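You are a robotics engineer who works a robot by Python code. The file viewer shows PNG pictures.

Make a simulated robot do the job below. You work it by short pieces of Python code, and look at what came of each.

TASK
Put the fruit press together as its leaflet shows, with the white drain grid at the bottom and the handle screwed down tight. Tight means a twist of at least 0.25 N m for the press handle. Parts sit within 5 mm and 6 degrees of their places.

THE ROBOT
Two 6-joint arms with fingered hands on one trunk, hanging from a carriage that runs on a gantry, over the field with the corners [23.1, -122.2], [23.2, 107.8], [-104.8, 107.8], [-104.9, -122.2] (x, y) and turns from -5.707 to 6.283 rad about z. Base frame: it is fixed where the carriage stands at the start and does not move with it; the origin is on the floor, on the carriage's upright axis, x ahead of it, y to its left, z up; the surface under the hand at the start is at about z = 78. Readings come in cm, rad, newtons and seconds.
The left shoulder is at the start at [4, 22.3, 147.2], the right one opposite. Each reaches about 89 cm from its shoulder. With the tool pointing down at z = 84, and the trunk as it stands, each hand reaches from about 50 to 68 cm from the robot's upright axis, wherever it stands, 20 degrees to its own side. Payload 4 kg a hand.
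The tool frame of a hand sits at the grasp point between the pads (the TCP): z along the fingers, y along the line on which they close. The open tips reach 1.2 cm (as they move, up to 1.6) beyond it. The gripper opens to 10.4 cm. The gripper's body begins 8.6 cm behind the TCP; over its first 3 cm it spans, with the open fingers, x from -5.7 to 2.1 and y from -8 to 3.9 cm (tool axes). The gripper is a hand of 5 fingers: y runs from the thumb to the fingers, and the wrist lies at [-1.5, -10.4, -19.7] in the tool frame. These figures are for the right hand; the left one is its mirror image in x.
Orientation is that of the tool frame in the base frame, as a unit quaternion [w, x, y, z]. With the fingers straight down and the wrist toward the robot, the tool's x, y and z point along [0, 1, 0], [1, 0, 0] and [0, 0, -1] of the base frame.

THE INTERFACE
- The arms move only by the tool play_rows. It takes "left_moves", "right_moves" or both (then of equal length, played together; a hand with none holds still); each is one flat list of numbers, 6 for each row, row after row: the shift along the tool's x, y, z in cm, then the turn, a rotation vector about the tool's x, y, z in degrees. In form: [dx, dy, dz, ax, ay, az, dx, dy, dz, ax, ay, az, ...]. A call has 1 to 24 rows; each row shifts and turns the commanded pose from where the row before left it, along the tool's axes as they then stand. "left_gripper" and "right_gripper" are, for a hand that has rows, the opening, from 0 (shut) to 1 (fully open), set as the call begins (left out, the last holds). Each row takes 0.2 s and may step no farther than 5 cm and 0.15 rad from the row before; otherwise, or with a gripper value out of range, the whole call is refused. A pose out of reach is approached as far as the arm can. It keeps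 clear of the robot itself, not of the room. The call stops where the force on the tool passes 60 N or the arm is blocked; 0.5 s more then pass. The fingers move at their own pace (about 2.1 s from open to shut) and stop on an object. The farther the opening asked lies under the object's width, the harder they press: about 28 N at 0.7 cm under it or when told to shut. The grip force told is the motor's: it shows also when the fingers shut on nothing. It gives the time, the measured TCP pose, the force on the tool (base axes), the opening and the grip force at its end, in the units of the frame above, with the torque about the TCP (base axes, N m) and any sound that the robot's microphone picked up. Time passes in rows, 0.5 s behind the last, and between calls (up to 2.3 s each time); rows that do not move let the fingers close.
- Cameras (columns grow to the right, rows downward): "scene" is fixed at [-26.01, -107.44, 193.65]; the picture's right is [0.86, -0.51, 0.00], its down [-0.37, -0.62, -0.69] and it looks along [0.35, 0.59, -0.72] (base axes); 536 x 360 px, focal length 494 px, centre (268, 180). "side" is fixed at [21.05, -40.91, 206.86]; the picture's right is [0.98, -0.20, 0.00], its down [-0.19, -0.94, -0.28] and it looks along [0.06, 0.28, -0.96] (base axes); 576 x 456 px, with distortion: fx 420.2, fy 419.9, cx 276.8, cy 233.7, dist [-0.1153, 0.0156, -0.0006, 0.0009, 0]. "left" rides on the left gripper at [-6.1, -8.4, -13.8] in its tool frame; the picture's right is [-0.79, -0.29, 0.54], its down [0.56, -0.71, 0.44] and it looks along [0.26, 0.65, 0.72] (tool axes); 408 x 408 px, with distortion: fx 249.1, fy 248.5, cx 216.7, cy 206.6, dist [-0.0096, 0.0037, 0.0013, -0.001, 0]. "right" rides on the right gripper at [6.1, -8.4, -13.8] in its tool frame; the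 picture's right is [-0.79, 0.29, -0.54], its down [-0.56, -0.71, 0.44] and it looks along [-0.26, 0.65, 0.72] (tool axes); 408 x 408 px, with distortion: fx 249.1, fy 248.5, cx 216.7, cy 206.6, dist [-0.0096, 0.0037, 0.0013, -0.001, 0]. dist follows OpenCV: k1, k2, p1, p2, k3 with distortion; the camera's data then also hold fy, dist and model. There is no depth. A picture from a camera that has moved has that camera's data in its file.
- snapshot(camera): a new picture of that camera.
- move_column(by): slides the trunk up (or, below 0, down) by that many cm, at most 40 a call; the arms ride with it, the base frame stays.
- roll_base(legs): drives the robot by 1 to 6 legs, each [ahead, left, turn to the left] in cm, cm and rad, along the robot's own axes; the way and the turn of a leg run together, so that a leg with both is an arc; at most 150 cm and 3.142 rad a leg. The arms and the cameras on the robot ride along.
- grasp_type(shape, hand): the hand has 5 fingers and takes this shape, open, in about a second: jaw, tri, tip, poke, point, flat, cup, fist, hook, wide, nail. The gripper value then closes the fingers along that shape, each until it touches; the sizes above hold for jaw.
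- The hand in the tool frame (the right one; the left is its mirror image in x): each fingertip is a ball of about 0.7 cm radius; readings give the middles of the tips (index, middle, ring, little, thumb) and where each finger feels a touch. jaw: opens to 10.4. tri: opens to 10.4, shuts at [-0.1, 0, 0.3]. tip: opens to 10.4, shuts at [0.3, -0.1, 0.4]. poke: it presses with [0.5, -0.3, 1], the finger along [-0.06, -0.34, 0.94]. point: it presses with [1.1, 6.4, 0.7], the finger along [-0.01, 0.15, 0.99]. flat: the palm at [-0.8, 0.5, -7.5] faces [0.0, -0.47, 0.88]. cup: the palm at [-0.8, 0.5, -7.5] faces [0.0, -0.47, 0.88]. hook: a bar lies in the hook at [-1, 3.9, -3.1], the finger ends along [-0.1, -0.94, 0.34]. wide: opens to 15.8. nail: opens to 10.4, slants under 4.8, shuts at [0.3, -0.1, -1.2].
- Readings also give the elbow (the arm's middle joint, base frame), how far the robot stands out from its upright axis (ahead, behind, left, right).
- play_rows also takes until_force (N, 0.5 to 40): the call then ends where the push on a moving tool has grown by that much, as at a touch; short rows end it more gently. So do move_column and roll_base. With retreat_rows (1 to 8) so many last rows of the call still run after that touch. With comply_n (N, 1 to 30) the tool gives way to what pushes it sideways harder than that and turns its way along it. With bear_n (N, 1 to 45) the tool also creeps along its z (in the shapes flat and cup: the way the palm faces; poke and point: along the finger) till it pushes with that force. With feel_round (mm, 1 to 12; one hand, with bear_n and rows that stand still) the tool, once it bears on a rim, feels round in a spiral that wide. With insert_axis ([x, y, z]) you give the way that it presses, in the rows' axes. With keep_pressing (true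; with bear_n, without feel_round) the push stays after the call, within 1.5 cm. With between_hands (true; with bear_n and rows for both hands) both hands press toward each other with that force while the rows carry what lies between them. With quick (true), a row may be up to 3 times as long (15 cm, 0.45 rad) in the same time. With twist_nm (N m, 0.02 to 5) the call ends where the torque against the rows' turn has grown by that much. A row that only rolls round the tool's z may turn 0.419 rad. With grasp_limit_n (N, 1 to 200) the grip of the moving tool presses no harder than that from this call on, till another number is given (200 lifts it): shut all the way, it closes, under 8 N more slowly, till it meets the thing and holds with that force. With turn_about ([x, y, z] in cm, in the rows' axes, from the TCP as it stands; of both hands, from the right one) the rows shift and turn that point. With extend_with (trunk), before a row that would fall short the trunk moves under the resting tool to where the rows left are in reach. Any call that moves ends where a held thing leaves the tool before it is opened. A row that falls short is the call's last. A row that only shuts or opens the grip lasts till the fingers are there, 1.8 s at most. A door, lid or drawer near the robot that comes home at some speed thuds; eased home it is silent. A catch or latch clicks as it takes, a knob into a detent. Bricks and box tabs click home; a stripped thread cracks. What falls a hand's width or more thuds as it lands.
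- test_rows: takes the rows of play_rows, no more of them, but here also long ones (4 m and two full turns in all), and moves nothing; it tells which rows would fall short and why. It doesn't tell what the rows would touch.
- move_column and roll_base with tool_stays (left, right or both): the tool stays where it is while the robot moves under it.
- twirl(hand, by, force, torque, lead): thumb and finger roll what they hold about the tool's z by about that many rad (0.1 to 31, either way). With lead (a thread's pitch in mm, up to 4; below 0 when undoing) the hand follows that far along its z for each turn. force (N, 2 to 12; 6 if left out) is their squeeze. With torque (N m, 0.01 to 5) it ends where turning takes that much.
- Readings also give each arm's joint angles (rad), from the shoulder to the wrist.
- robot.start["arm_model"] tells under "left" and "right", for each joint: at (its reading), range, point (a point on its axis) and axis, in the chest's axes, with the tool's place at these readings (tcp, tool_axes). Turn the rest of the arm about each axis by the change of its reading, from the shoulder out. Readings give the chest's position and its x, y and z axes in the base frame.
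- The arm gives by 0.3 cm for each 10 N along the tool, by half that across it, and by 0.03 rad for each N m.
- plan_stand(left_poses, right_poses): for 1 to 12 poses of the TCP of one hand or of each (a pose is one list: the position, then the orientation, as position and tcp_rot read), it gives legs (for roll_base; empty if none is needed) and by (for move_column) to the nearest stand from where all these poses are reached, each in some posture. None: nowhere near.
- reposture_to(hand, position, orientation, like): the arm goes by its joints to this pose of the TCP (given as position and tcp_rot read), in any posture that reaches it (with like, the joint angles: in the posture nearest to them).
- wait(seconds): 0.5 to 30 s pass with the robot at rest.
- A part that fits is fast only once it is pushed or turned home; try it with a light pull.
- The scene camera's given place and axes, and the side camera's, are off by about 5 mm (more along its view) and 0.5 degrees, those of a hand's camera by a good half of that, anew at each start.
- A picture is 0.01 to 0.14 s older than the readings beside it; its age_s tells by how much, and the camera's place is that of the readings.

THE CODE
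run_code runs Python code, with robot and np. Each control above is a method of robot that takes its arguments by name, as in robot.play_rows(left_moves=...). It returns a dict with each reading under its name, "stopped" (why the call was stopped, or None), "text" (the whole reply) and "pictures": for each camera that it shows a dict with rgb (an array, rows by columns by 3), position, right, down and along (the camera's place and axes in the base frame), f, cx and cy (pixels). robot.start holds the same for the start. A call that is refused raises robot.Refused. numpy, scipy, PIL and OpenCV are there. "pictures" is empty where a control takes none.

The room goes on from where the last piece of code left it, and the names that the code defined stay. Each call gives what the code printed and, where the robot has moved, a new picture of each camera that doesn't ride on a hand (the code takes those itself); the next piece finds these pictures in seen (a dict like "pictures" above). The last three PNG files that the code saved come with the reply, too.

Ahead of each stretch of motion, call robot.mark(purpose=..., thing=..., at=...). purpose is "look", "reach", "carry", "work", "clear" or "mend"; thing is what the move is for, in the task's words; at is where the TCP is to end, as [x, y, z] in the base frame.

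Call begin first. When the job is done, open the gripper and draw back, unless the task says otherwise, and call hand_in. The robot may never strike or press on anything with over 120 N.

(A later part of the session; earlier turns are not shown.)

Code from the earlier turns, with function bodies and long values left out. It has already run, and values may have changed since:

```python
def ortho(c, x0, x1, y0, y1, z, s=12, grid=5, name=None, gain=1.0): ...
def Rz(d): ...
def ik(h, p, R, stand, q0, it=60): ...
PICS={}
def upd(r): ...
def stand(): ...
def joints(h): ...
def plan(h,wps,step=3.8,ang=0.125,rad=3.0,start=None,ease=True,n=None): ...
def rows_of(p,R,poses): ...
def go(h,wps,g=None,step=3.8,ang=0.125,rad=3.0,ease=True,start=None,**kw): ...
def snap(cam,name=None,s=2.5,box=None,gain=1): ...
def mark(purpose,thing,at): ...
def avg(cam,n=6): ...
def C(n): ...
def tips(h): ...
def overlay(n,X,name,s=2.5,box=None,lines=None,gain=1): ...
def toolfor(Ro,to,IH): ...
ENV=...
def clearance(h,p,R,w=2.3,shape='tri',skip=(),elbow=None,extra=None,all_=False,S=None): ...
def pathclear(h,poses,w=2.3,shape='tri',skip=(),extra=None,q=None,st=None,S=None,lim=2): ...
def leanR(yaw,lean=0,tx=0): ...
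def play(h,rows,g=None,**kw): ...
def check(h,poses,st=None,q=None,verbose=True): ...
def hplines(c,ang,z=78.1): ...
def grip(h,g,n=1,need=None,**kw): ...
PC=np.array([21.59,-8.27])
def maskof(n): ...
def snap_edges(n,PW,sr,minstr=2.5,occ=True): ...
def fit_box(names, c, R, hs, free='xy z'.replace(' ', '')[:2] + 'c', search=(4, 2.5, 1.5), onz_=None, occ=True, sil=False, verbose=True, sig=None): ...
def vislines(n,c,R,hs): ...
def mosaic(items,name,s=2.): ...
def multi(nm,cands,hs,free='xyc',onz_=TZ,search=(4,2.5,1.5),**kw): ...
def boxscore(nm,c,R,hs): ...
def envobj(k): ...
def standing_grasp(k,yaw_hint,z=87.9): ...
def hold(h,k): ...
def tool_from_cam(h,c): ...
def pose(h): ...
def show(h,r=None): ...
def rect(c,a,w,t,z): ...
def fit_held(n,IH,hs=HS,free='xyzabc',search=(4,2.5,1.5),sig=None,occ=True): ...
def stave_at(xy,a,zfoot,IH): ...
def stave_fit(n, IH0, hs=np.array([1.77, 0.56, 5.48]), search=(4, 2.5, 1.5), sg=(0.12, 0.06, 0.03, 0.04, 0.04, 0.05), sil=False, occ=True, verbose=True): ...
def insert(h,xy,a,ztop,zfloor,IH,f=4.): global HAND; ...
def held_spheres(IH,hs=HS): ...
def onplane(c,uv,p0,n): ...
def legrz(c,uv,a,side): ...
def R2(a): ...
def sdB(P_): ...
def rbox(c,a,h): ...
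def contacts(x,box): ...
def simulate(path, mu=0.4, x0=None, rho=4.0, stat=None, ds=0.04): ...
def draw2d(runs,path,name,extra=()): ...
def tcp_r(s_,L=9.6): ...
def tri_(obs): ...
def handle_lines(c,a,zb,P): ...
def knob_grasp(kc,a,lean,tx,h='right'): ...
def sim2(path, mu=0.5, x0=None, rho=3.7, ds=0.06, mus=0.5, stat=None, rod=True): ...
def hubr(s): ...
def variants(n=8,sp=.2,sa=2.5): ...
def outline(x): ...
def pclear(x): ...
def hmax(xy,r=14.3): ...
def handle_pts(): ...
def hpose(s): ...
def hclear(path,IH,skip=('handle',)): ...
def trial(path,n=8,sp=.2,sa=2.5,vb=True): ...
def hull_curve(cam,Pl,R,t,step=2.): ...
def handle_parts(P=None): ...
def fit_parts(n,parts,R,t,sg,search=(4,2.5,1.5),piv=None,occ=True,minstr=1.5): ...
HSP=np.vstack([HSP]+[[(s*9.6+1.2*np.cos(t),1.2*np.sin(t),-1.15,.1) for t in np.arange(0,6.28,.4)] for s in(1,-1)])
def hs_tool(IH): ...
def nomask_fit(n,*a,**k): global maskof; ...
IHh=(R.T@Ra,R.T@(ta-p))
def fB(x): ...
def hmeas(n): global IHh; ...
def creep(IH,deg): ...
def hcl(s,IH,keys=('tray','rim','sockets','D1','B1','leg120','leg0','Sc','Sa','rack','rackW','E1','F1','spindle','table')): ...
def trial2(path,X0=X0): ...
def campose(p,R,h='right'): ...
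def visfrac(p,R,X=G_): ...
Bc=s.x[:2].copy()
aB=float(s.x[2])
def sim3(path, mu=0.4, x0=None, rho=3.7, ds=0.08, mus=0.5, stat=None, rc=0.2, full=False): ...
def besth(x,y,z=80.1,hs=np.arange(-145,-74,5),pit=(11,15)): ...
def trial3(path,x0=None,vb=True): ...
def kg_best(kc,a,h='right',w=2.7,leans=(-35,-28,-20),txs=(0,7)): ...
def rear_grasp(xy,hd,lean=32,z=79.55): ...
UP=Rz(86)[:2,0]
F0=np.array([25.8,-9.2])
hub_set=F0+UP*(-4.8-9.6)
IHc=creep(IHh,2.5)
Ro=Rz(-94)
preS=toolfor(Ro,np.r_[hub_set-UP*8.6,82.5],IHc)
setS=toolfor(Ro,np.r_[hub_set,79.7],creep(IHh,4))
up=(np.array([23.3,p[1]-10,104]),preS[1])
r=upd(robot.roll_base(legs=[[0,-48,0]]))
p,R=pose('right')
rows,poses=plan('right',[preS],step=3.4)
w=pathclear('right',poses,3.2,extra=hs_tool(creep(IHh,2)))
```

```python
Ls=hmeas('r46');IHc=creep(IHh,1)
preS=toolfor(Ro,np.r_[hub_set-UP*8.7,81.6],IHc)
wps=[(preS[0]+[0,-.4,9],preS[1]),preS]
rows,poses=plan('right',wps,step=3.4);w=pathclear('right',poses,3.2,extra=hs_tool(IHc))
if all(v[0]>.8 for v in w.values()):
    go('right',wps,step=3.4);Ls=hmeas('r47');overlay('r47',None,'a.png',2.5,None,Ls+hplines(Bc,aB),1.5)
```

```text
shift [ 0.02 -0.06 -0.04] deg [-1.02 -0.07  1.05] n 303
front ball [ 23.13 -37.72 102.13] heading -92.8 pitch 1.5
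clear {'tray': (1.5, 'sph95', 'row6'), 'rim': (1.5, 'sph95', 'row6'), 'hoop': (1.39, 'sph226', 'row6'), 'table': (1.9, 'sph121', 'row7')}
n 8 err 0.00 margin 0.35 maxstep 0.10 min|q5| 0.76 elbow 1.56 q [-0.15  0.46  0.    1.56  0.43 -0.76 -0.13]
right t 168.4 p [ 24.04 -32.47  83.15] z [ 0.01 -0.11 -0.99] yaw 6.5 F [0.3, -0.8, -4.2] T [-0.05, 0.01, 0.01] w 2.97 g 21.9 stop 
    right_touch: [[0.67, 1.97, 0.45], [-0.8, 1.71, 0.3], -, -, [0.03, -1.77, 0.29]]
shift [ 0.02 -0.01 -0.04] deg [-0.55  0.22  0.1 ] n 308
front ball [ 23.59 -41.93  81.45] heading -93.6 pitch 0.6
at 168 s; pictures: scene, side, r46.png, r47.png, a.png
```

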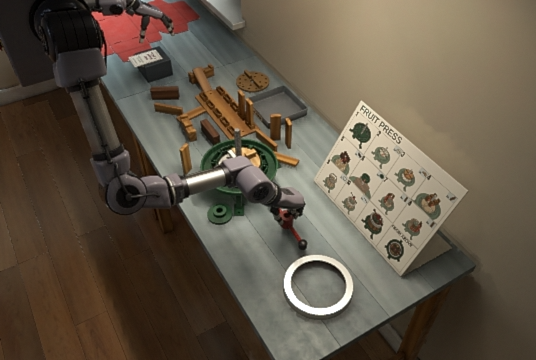

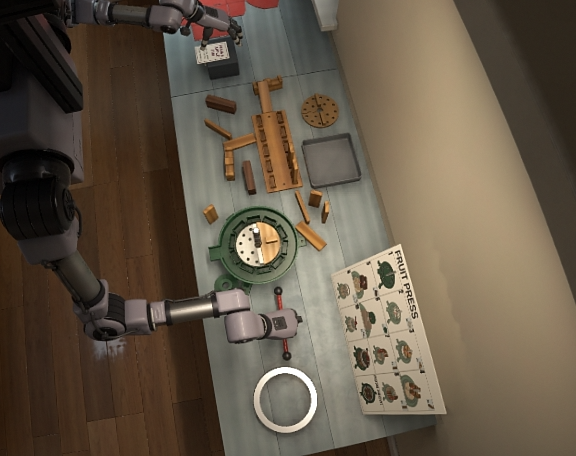

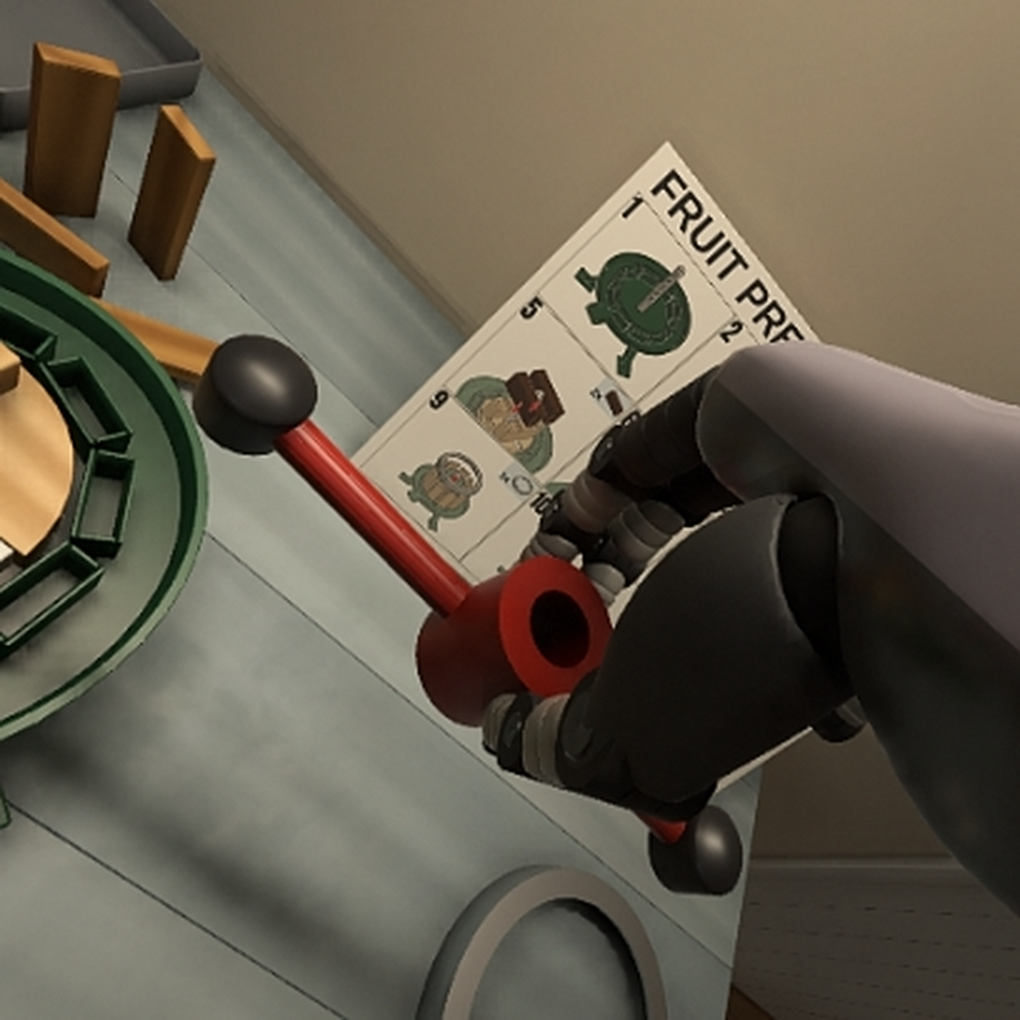

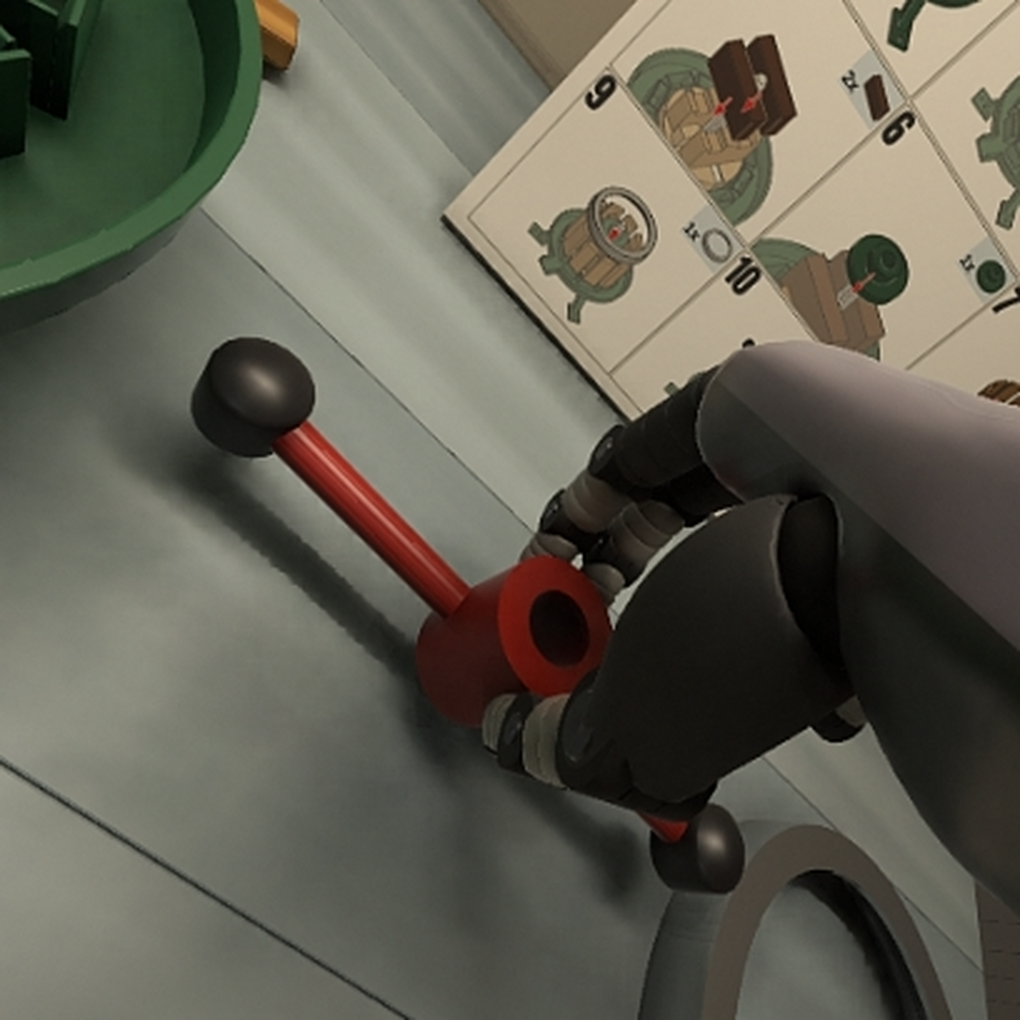

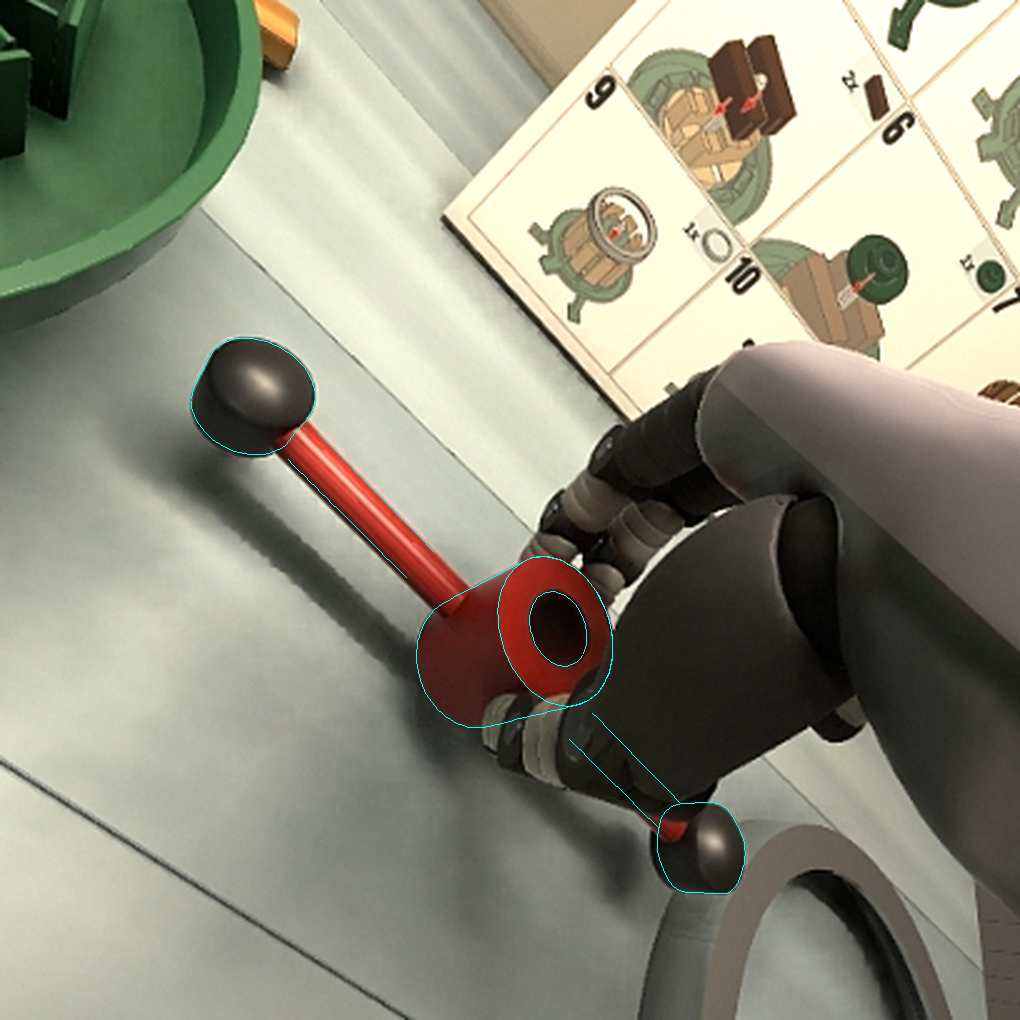

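```python
hub_set=F0+UP*(-4.0-9.6);IHc=creep(IHh,.5)
a_=toolfor(Ro,np.r_[hub_set-UP*7,80.5],IHc);b_=toolfor(Ro,np.r_[hub_set,80.1],IHc);setS=toolfor(Ro,np.r_[hub_set,79.55],IHc)
rows,poses=plan('right',[a_,b_,setS],step=1.8,rad=.5);pathclear('right',poses,4,extra=hs_tool(IHc))
mark('mend','press handle as a push rod, laid behind the half plate',setS[0])
go('right',[a_,b_,setS],step=1.8,rad=.5)
r=grip('right',5.4/10.4,2)
snap('right','r48');p,R=pose('right');Rh,th,Ls=nomask_fit('r48',handle_parts(),Ro,np.r_[hub_set,79.65],(.2,.2,.05,.01,.01,.04),occ=True,search=(4,3,2,1.5));print(th,np.degrees(np.arctan2(Rh[1,0],Rh[0,0])))
def set_handle_env(Rh,th):
    X=th+HSP[:,:3]@Rh.T;rr=HSP[:,3].copy();ENV['handle']=lambda Y:(np.linalg.norm(Y[:,None]-X[None],axis=2)-rr).min(1)
set_handle_env(Rh,th)
rb=(th+9.6*Rh[:,0])[:2];rg=rear_grasp(rb,86,30,79.62)
wps=[(p+np.r_[-UP*4,.3],R),(rg[0]+np.r_[UP*1.,1.2],leanR(0,12)),rg]
rows,poses=plan('right',wps,step=2,rad=1.5);pathclear('right',poses,5.2);check('right',poses)
```

```text
clear {'table': (-0.15, 'sph171', 'row7'), 'tray': (1.1, 'sph18', 'row7'), 'rim': (0.79, 'sph19', 'row7')}
n 8 err 0.00 margin 0.59 maxstep 0.05 min|q5| 0.76 elbow 1.56 q [-0.13  0.19  0.    1.58  0.16 -0.79 -0.12]
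right t 170.4 p [ 24.76 -22.89  81.18] z [ 0.02 -0.11 -0.99] yaw 5.9 F [-0.2, -0.1, -3.8] T [0.0, 0.02, 0.01] w 3.0 g 22.4 stop 
    right_touch: [[0.75, 2.07, 0.36], [-0.72, 1.63, 0.3], -, -, [-0.04, -1.81, 0.34]]
right t 172.6 p [ 24.97 -22.77  81.1 ] z [ 0.02 -0.12 -0.99] yaw 5.9 F [-0.2, 0.0, -0.1] T [0.05, -0.01, 0.01] w 5.4 g 0.0 stop 
shift [ 0.16  0.1  -0.01] deg [ 0.65 -0.07 -0.72] n 80
[ 25.01 -22.67  79.64] -94.72417718912409
clear {'table': (0.23, 'sph4', 'row8'), 'rim': (1.62, 'sph19', 'row0'), 'handle': (0.47, 'sph0', 'row0')}
n 9 err 0.01 margin 0.62 maxstep 0.23 min|q5| 0.72 elbow 1.13 q [ 0.02  0.61  0.    1.13  1.47 -0.78 -0.48]
at 173 s; pictures: scene, side, r48.png
```

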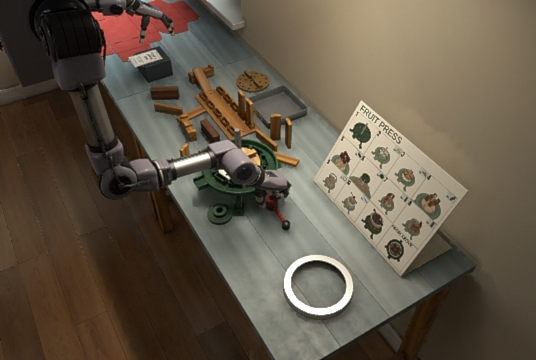

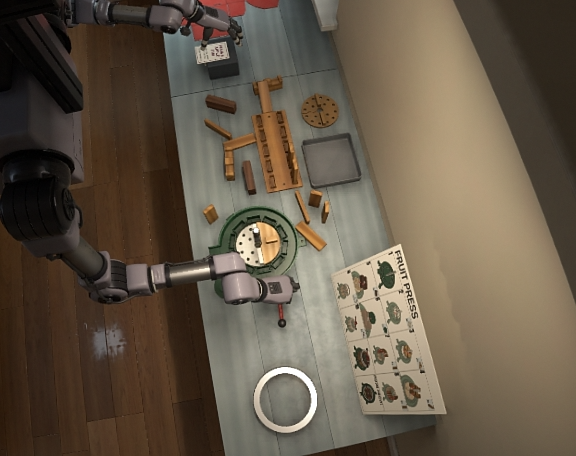

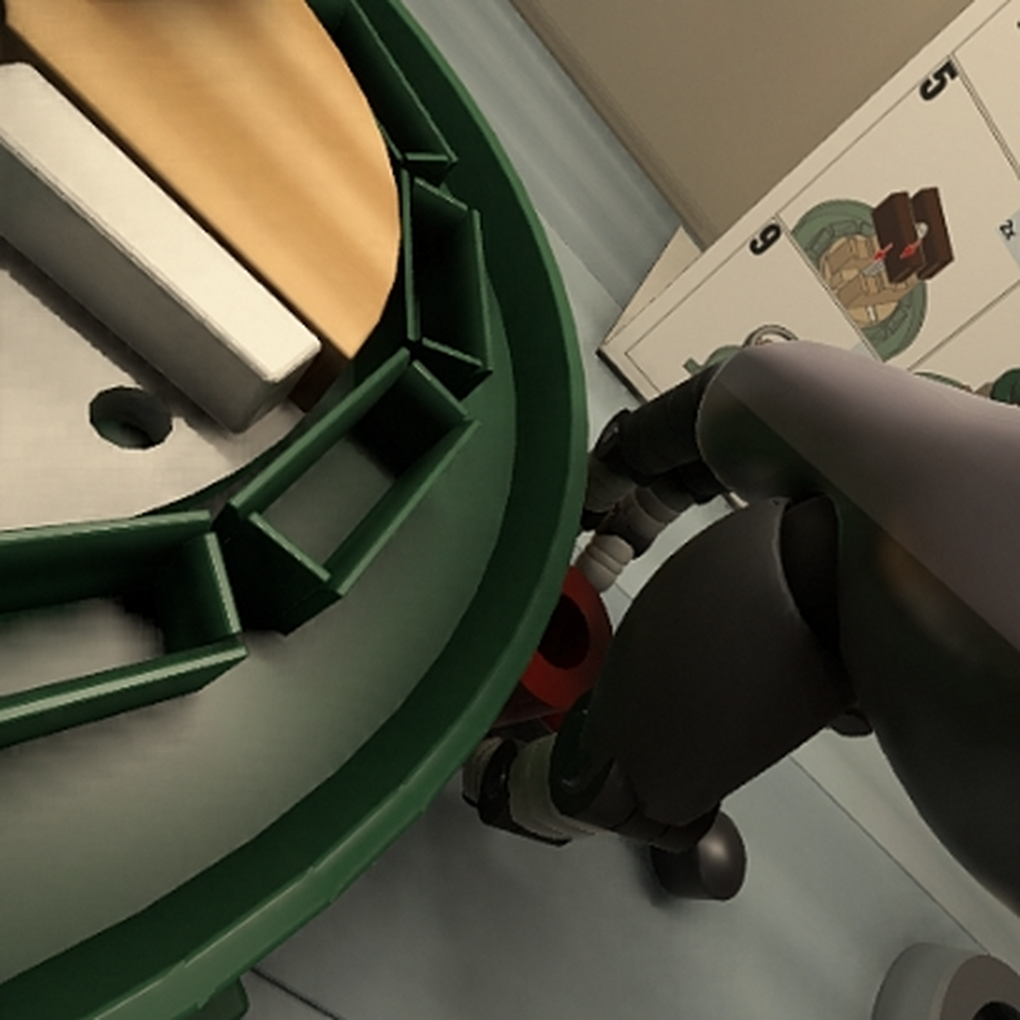

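```python
mark('mend','press handle as a push rod, by its far end',rg[0])
go('right',wps,g=4.4/10.4 if False else None,step=2,rad=1.5)
snap('right','r49');Rh,th,Ls=fit_parts('r49',handle_parts(),Rh,th,(.2,.2,.02,.003,.003,.04),occ=True,search=(4,3,2,1.5));print(th,np.degrees(np.arctan2(Rh[1,0],Rh[0,0])),'rear',th+9.6*Rh[:,0],'front',th-9.6*Rh[:,0]);print(tips('right'))
overlay('r49',None,'a.png',2.5,None,Ls+hplines(Bc,aB),1.6)
```

```text
n 9 err 0.01 margin 0.62 maxstep 0.23 min|q5| 0.72 elbow 1.13 q [ 0.02  0.61  0.    1.13  1.47 -0.78 -0.48]
right t 174.9 p [ 24.05 -32.18  80.09] z [ 0.03  0.5  -0.86] yaw -4.1 F [-1.1, 0.4, 1.3] T [0.03, -0.02, 0.01] w 5.4 g 0.0 stop 
shift [-0.02  0.04  0.  ] deg [-0.04  0.07 -0.44] n 356
[ 24.99 -22.63  79.65] -95.16088044677736 rear [ 24.13 -32.19  79.54] front [ 25.86 -13.07  79.75]
[[ 27.47 -31.46  80.19]
 [ 27.38 -33.04  79.22]
 [ 22.97 -37.11  83.52]
 [ 22.62 -38.87  83.3 ]
 [ 20.49 -31.72  79.84]]
at 175 s; pictures: scene, side, r49.png, a.png
```

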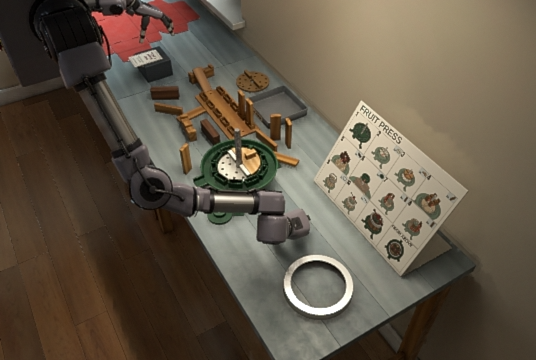

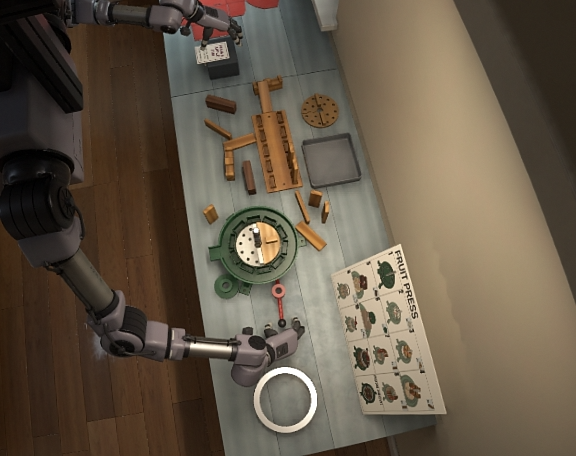

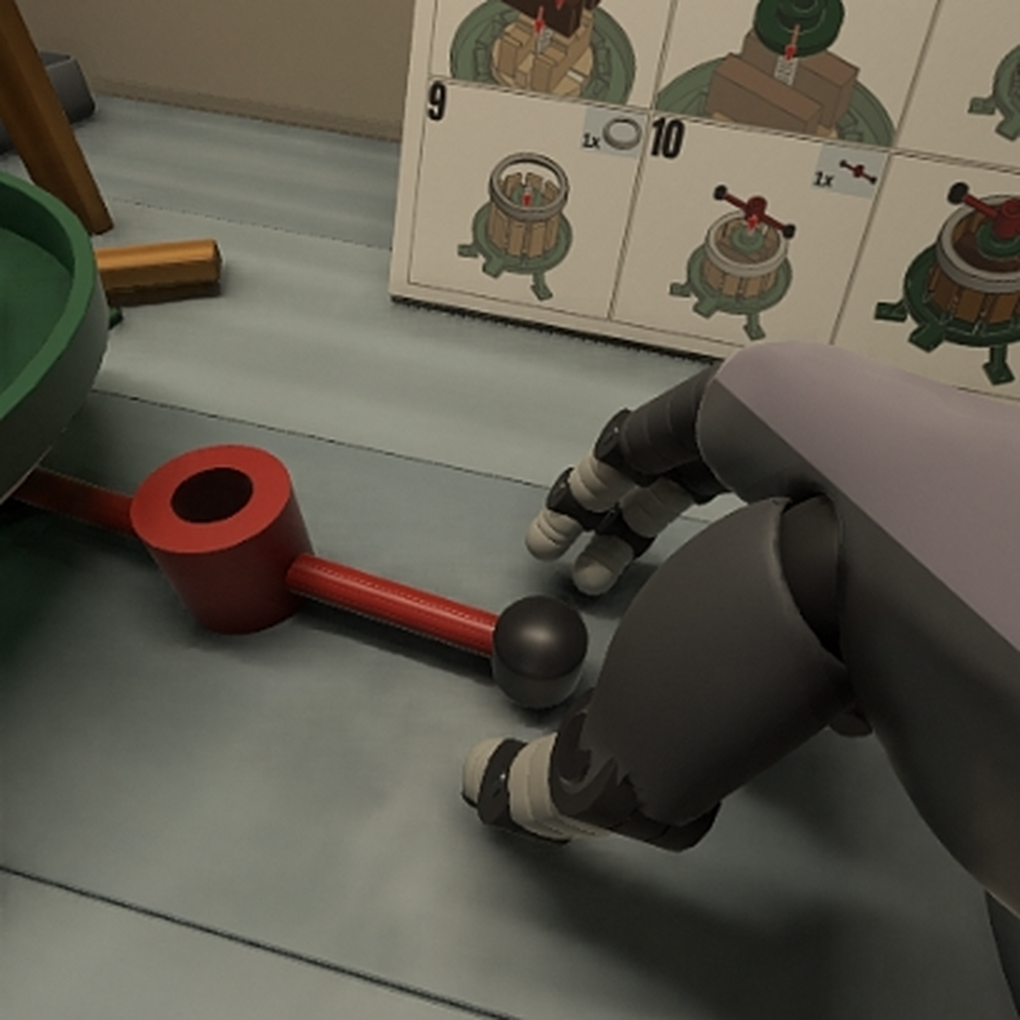

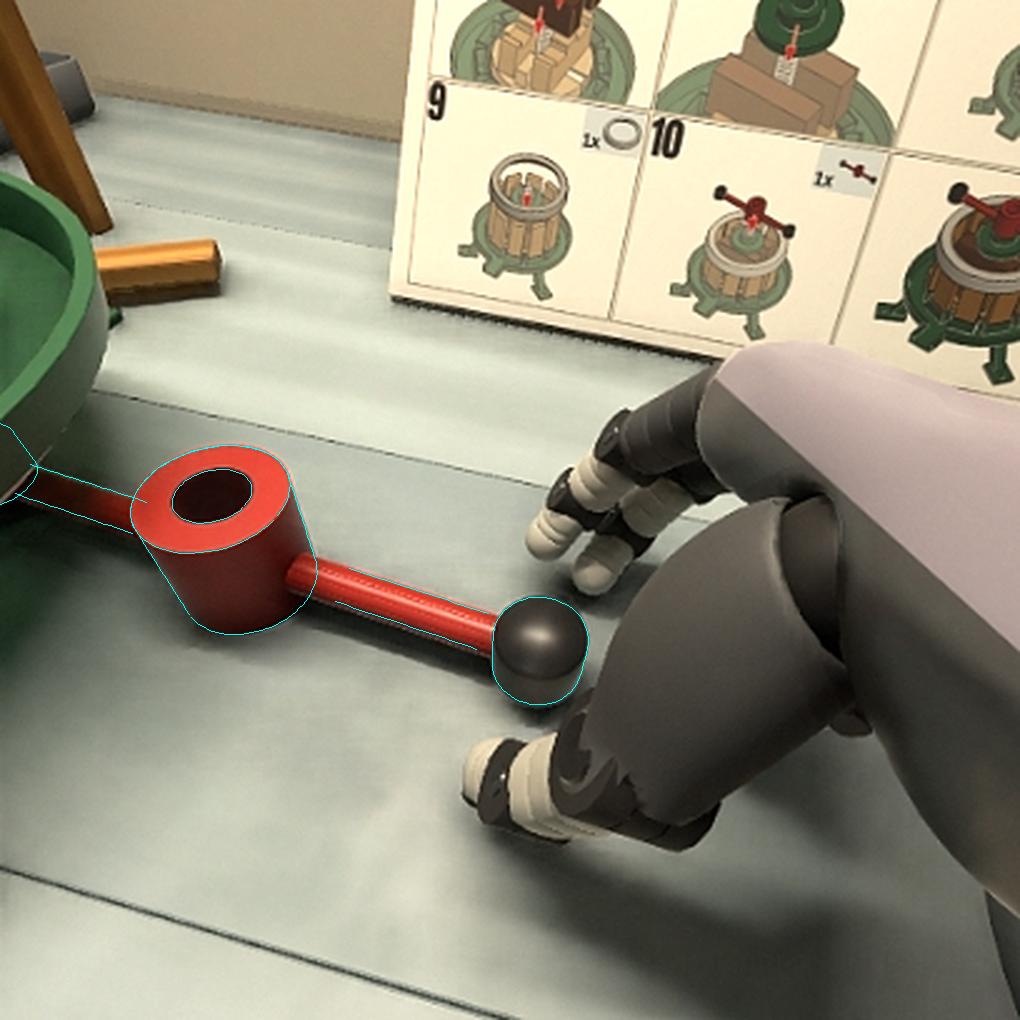

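```python
u=-Rh[:2,0];fb=(th-9.6*Rh[:,0])[:2];runs=trial3([(*fb,85,1),(*(fb+u*11.3),85,1)]);print(pclear(runs[2][-1]))
p,R=pose('right');g_=(p+[.05,0,-.2],R)
print(clearance('right',g_[0]+np.r_[u*11.3,0],R,2.3,'tri',skip=('handle',),all_=1.5))
rows=np.vstack([rows_of(p,R,[g_]),np.zeros((2,6))]);r=play('right',rows,0,grasp_limit_n=22)
if r['right_gripper_force']<10: r=play('right',np.zeros((2,6)))
snap('right','r50');Rh2,th2,Ls=fit_parts('r50',handle_parts(),Rh,th,(.2,.2,.04,.02,.02,.04),occ=True,search=(4,3,2,1.5));print(th2,np.degrees(np.arctan2(Rh2[1,0],Rh2[0,0])),'rear',th2+9.6*Rh2[:,0],'front',th2-9.6*Rh2[:,0])
```

```text
26.7,2.7 -83 | 26.8,2.7 -85 | 26.7,2.7 -83 | 26.8,2.7 -85 | 26.7,2.7 -83 | 26.8,2.7 -85
{'E1': 3.8, 'F1': 5.6, 'rack': 3.4, 'D1': 5.8, 'foot0': 7.2}
{'table': (0.11, 4), 'tray': (0.69, 18), 'rim': (0.69, 18)}
right t 175.9 p [ 24.2  -32.27  80.04] z [ 0.03  0.5  -0.86] yaw -4.0 F [-1.1, 0.7, 0.6] T [-0.02, -0.01, 0.03] w 3.4 g 0.1 stop 
right t 177.2 p [ 24.2  -32.26  80.03] z [ 0.04  0.5  -0.86] yaw -4.1 F [0.2, -1.3, 1.2] T [-0.03, -0.06, -0.03] w 1.62 g 21.7 stop 
    right_touch: [[0.56, 0.93, 0.32], [-0.71, 1.07, 0.69], -, -, [-0.05, -1.39, 0.24]]
shift [-0.03 -0.1   0.02] deg [-0.39  0.23 -0.47] n 327
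[ 24.97 -22.73  79.66] -95.63313935683752 rear [ 24.03 -32.28  79.63] front [ 25.91 -13.17  79.7 ]
at 177 s; pictures: scene, side, r50.png
```

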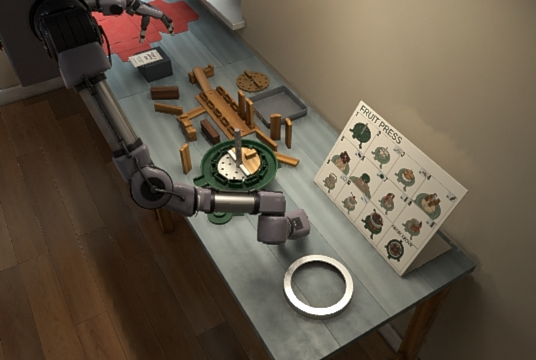

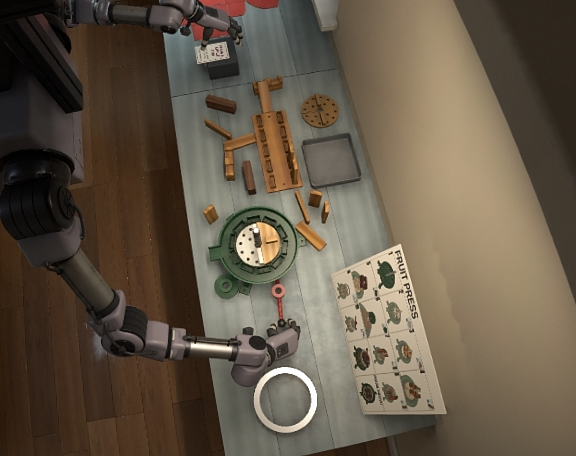

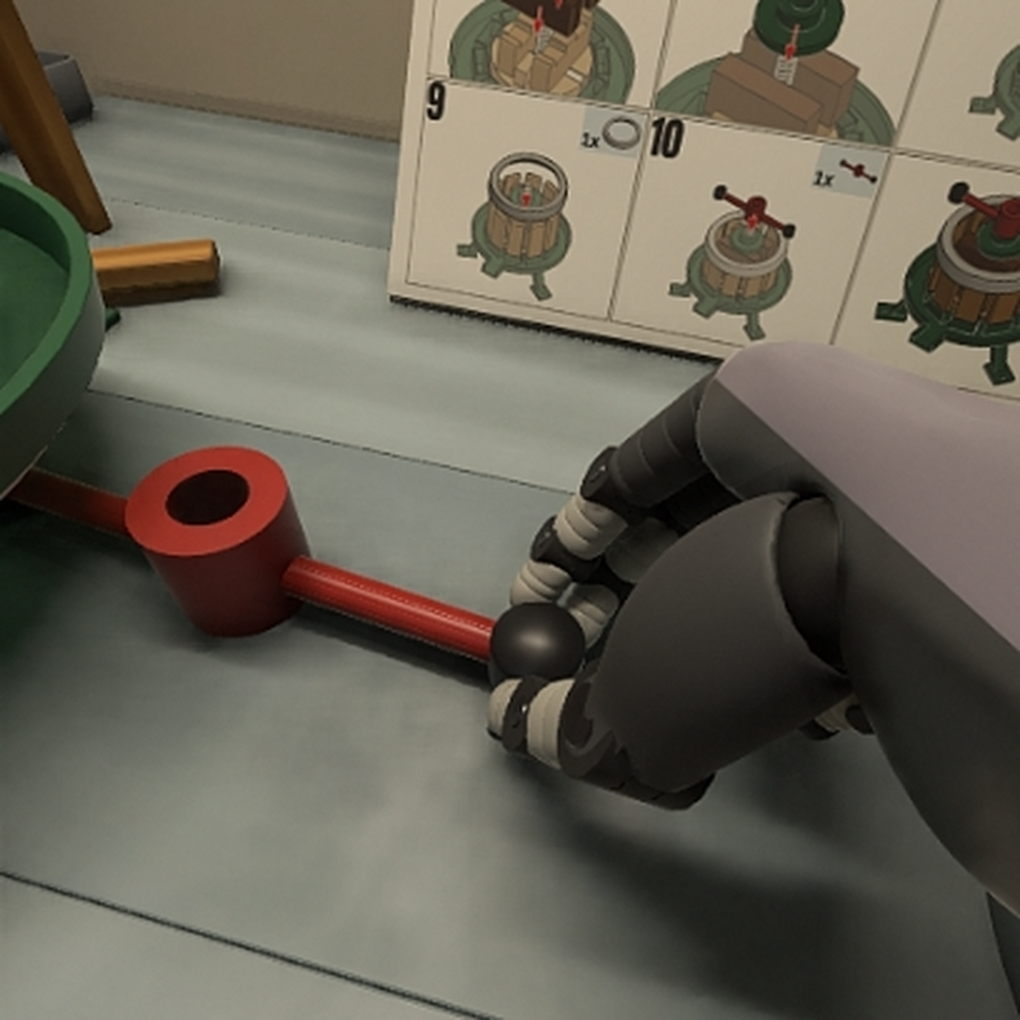

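```python
p,R=pose('right');P_start=p.copy();u=Rz(84.8)[:2,0]
mark('mend','half plate, pushed out from under the tray with the handle',p+np.r_[u*11.5,0])
r=go('right',[(p+np.r_[u*8.5,0],R)],step=.5,ease=False,until_force=10)
snap('right','r51');PICS['SD4']=avg('side',6)
ortho(C('SD4'),16,42,-30,12,79.8,s=24,grid=2,name='a.png')
```

```text
n 18 err 0.01 margin 0.87 maxstep 0.03 min|q5| 0.73 elbow 1.15 q [-0.07  0.46  0.    1.37  1.15 -0.73 -0.22]
right t 181.2 p [ 24.95 -23.88  79.97] z [ 0.04  0.5  -0.87] yaw -4.1 F [-1.2, -2.7, 2.4] T [-0.07, -0.06, -0.03] w 1.54 g 22.3 stop 
    right_touch: [[0.56, 1.0, 0.32], [-0.69, 0.99, 0.8], -, -, [0.04, -1.45, 0.34]]
at 181 s; pictures: scene, side, r51.png, a.png
```

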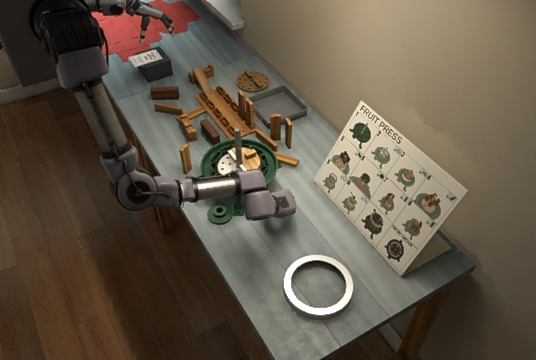

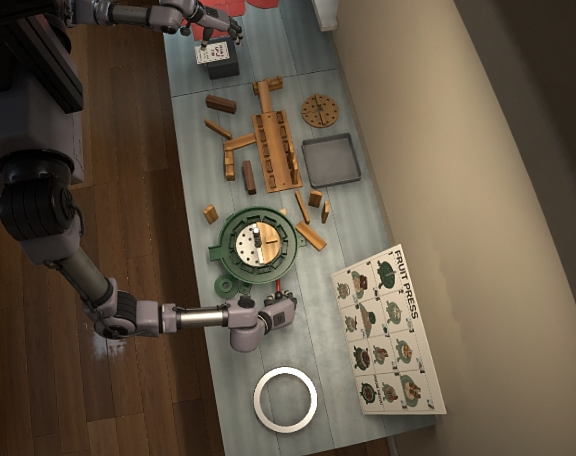

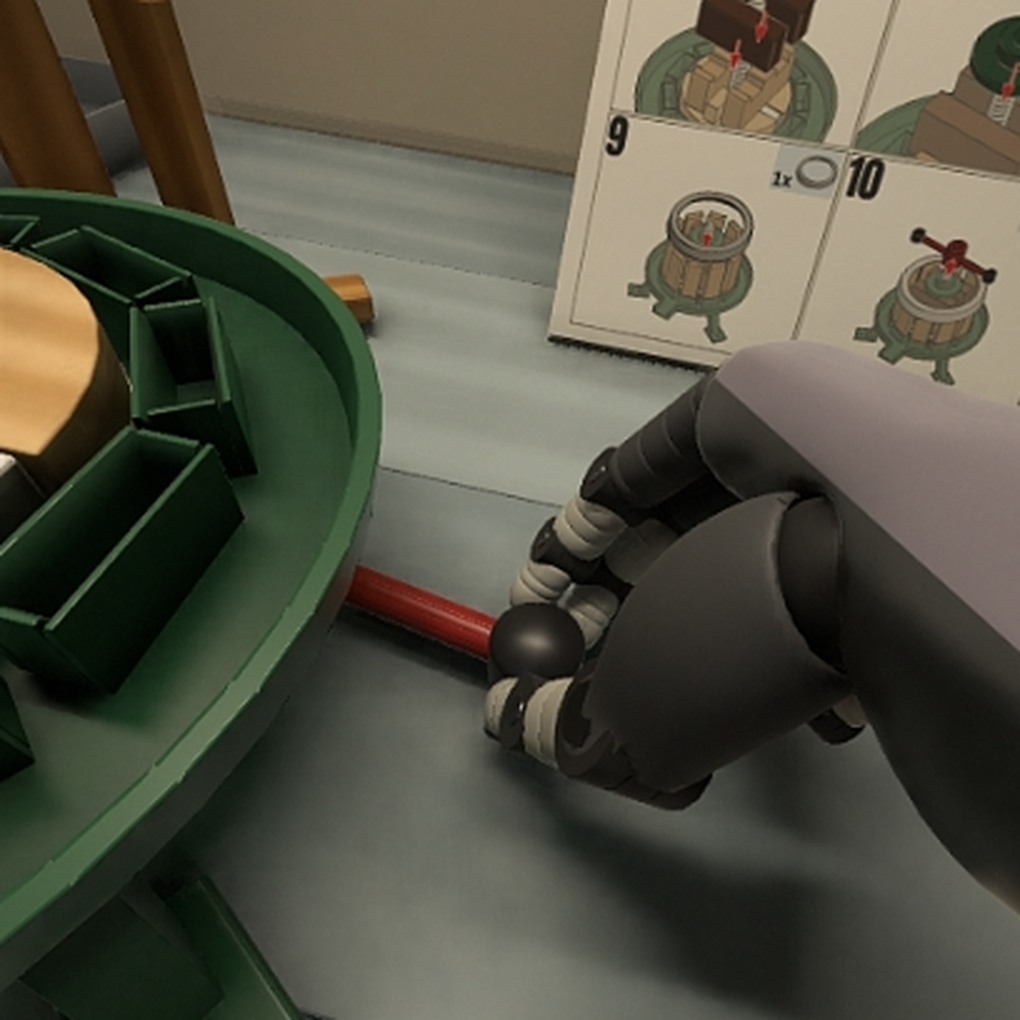

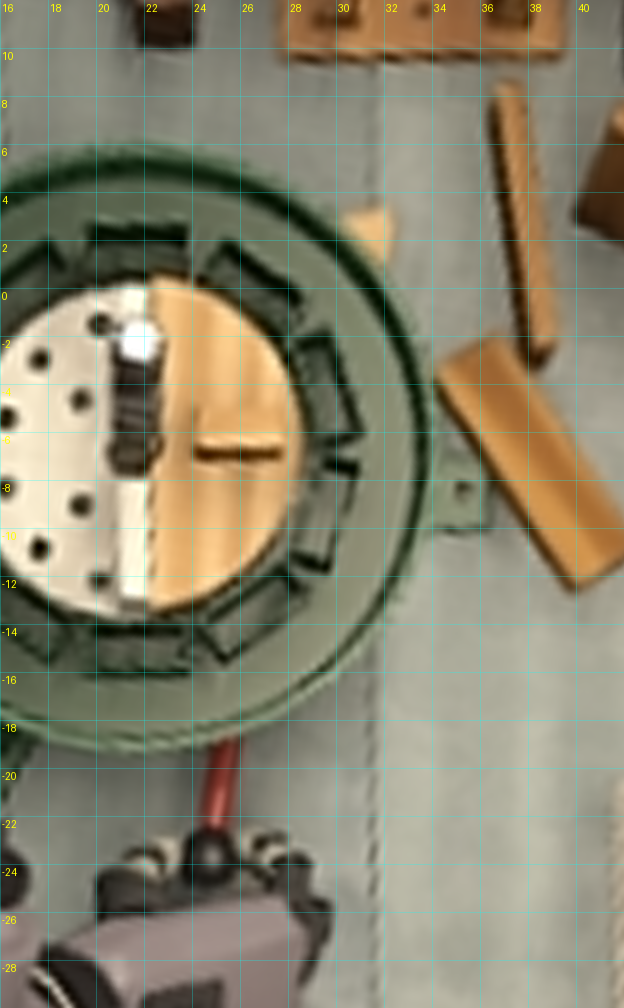

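```python
p,R=pose('right');e=P_start+np.r_[u*11.8,0];e[2]=p[2];print(clearance('right',e,R,2.3,'tri',skip=('handle',),all_=1.5))
r=go('right',[(e,R)],step=.5,ease=False,until_force=9)
PICS['SD5']=avg('side',6);ortho(C('SD5'),16,42,-30,12,79.8,s=24,grid=2,name='a.png')
```

```text
{'table': (0.2, 4), 'tray': (0.25, 18), 'rim': (0.25, 18)}
n 7 err 0.01 margin 0.79 maxstep 0.03 min|q5| 0.73 elbow 1.37 q [-0.08  0.39  0.    1.42  1.02 -0.73 -0.15]
right t 183.0 p [ 25.27 -20.42  79.94] z [ 0.04  0.5  -0.87] yaw -4.2 F [-0.4, -2.0, 0.0] T [-0.04, -0.08, -0.05] w 1.45 g 21.9 stop 
    right_touch: [[0.5, 0.99, 0.27], [-0.66, 1.03, 0.83], -, -, [0.1, -1.45, 0.24]]
at 183 s; pictures: scene, side, a.png
```

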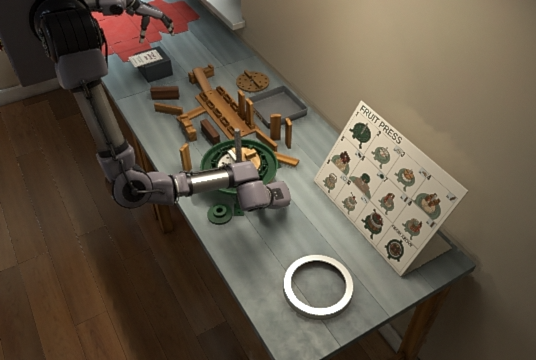

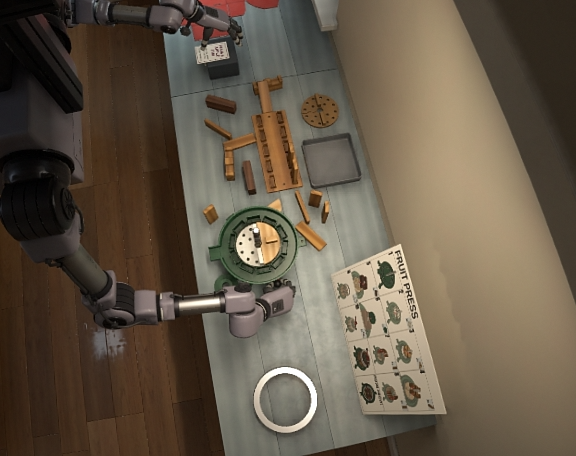

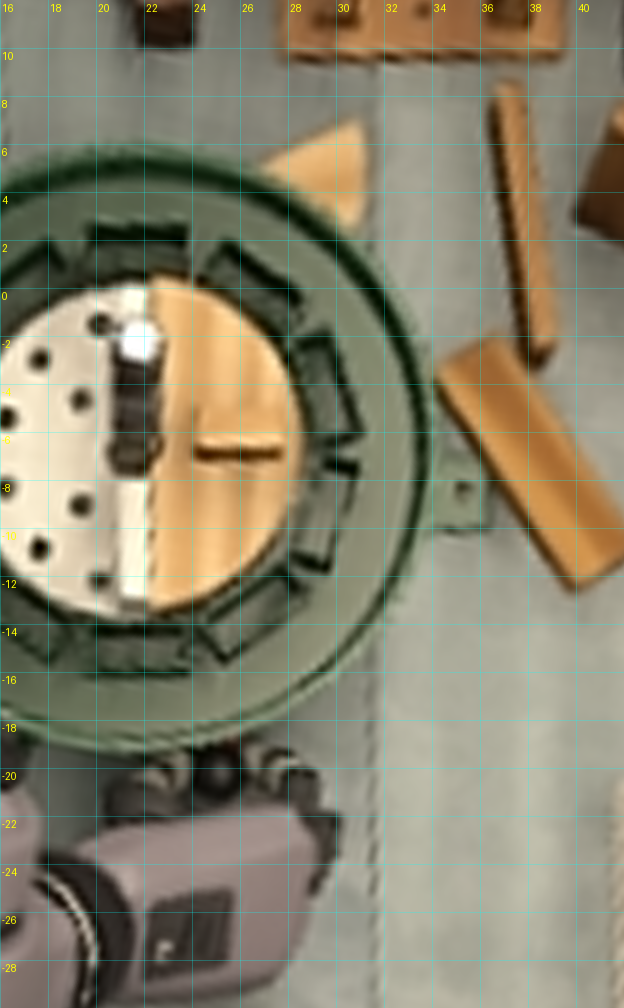

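```python
p,R=pose('right');e=p-np.r_[u*14,0]
mark('clear','press handle, drawn back and left for later',e)
print(clearance('right',e,R,4.2,'tri',skip=('handle',),all_=2.5))
go('right',[(e,R)],step=1.5)
r=grip('right',4.4/10.4,2)
snap('right','r52');Rh,th,Ls=fit_parts('r52',handle_parts(),Rz(-96),np.r_[e[:2]+9.6*Rz(84)[:2,0],79.65],(.3,.3,.02,.003,.003,.06),occ=True,search=(8,6,4,3,2,1.5));print(th,np.degrees(np.arctan2(Rh[1,0],Rh[0,0])));set_handle_env(Rh,th)
overlay('r52',None,'a.png',2,None,Ls,1.4)
Bc=np.array([24.8,4.9]);aB=-65.
def rpinch(Bc,aB,phi,lean,h='right',z=79.3,tx=0):
    a=aB+phi;d=Rz(a)[:2,0];R=leanR(a,lean,tx);c=Bc+d*(1.17+6.5)/2
    return np.r_[c,z]-R@[-.1 if h=='right' else .1,0,.35],R
for phi in(40,50,58):
    for lean in(-10,-18,-25,-32):
        print(phi,lean,clearance('right',*rpinch(Bc,aB,phi,lean),6.4,'tri',all_=1.))
```

```text
{'table': (0.16, 4)}
n 11 err 0.01 margin 0.81 maxstep 0.06 min|q5| 0.73 elbow 1.04 q [ 0.06  0.64  0.    1.04  1.54 -0.8  -0.56]
right t 185.5 p [ 24.   -34.09  79.99] z [ 0.04  0.5  -0.86] yaw -4.0 F [0.4, 3.3, 3.1] T [0.0, -0.07, 0.06] w 1.44 g 21.5 stop 
    right_touch: [[0.46, 0.98, 0.25], [-0.73, 0.96, 0.81], -, -, [-0.03, -1.4, 0.33]]
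right t 188.2 p [ 24.01 -34.25  80.11] z [ 0.04  0.5  -0.86] yaw -4.1 F [0.2, 0.2, 0.4] T [-0.01, 0.03, 0.02] w 4.46 g 0.1 stop 
shift [0.16 0.14 0.02] deg [ 0.09  0.02 -1.85] n 389
[ 25.16 -24.68  79.67] -97.84892966058806
40 -10 {'table': (0.18, 0), 'tray': (-0.88, 10), 'rim': (-1.04, 8), 'sockets': (-0.11, 11)}
40 -18 {'table': (0.08, 0), 'tray': (-1.04, 10), 'rim': (-1.04, 10), 'sockets': (0.64, 11)}
40 -25 {'table': (-0.01, 0), 'tray': (-0.51, 10), 'rim': (-0.85, 11)}
40 -32 {'table': (-0.1, 0), 'tray': (0.03, 10), 'rim': (-1.01, 11)}
50 -10 {'table': (0.18, 0), 'tray': (-0.6, 10), 'rim': (-0.6, 10), 'sockets': (0.9, 11)}
50 -18 {'table': (0.08, 0), 'tray': (-0.13, 11), 'rim': (-1.1, 11)}
50 -25 {'table': (-0.01, 0), 'tray': (0.19, 11), 'rim': (-0.84, 11)}
50 -32 {'table': (-0.1, 0), 'tray': (0.64, 11), 'rim': (-0.14, 11)}
58 -10 {'table': (0.18, 0), 'tray': (-0.59, 11), 'rim': (-1.23, 11)}
58 -18 {'table': (0.08, 0), 'tray': (-0.09, 11), 'rim': (-0.72, 11)}
58 -25 {'table': (-0.01, 0), 'tray': (0.48, 11), 'rim': (-0.1, 11)}
58 -32 {'table': (-0.1, 0), 'rim': (0.56, 11)}
at 188 s; pictures: scene, side, r52.png, a.png
```

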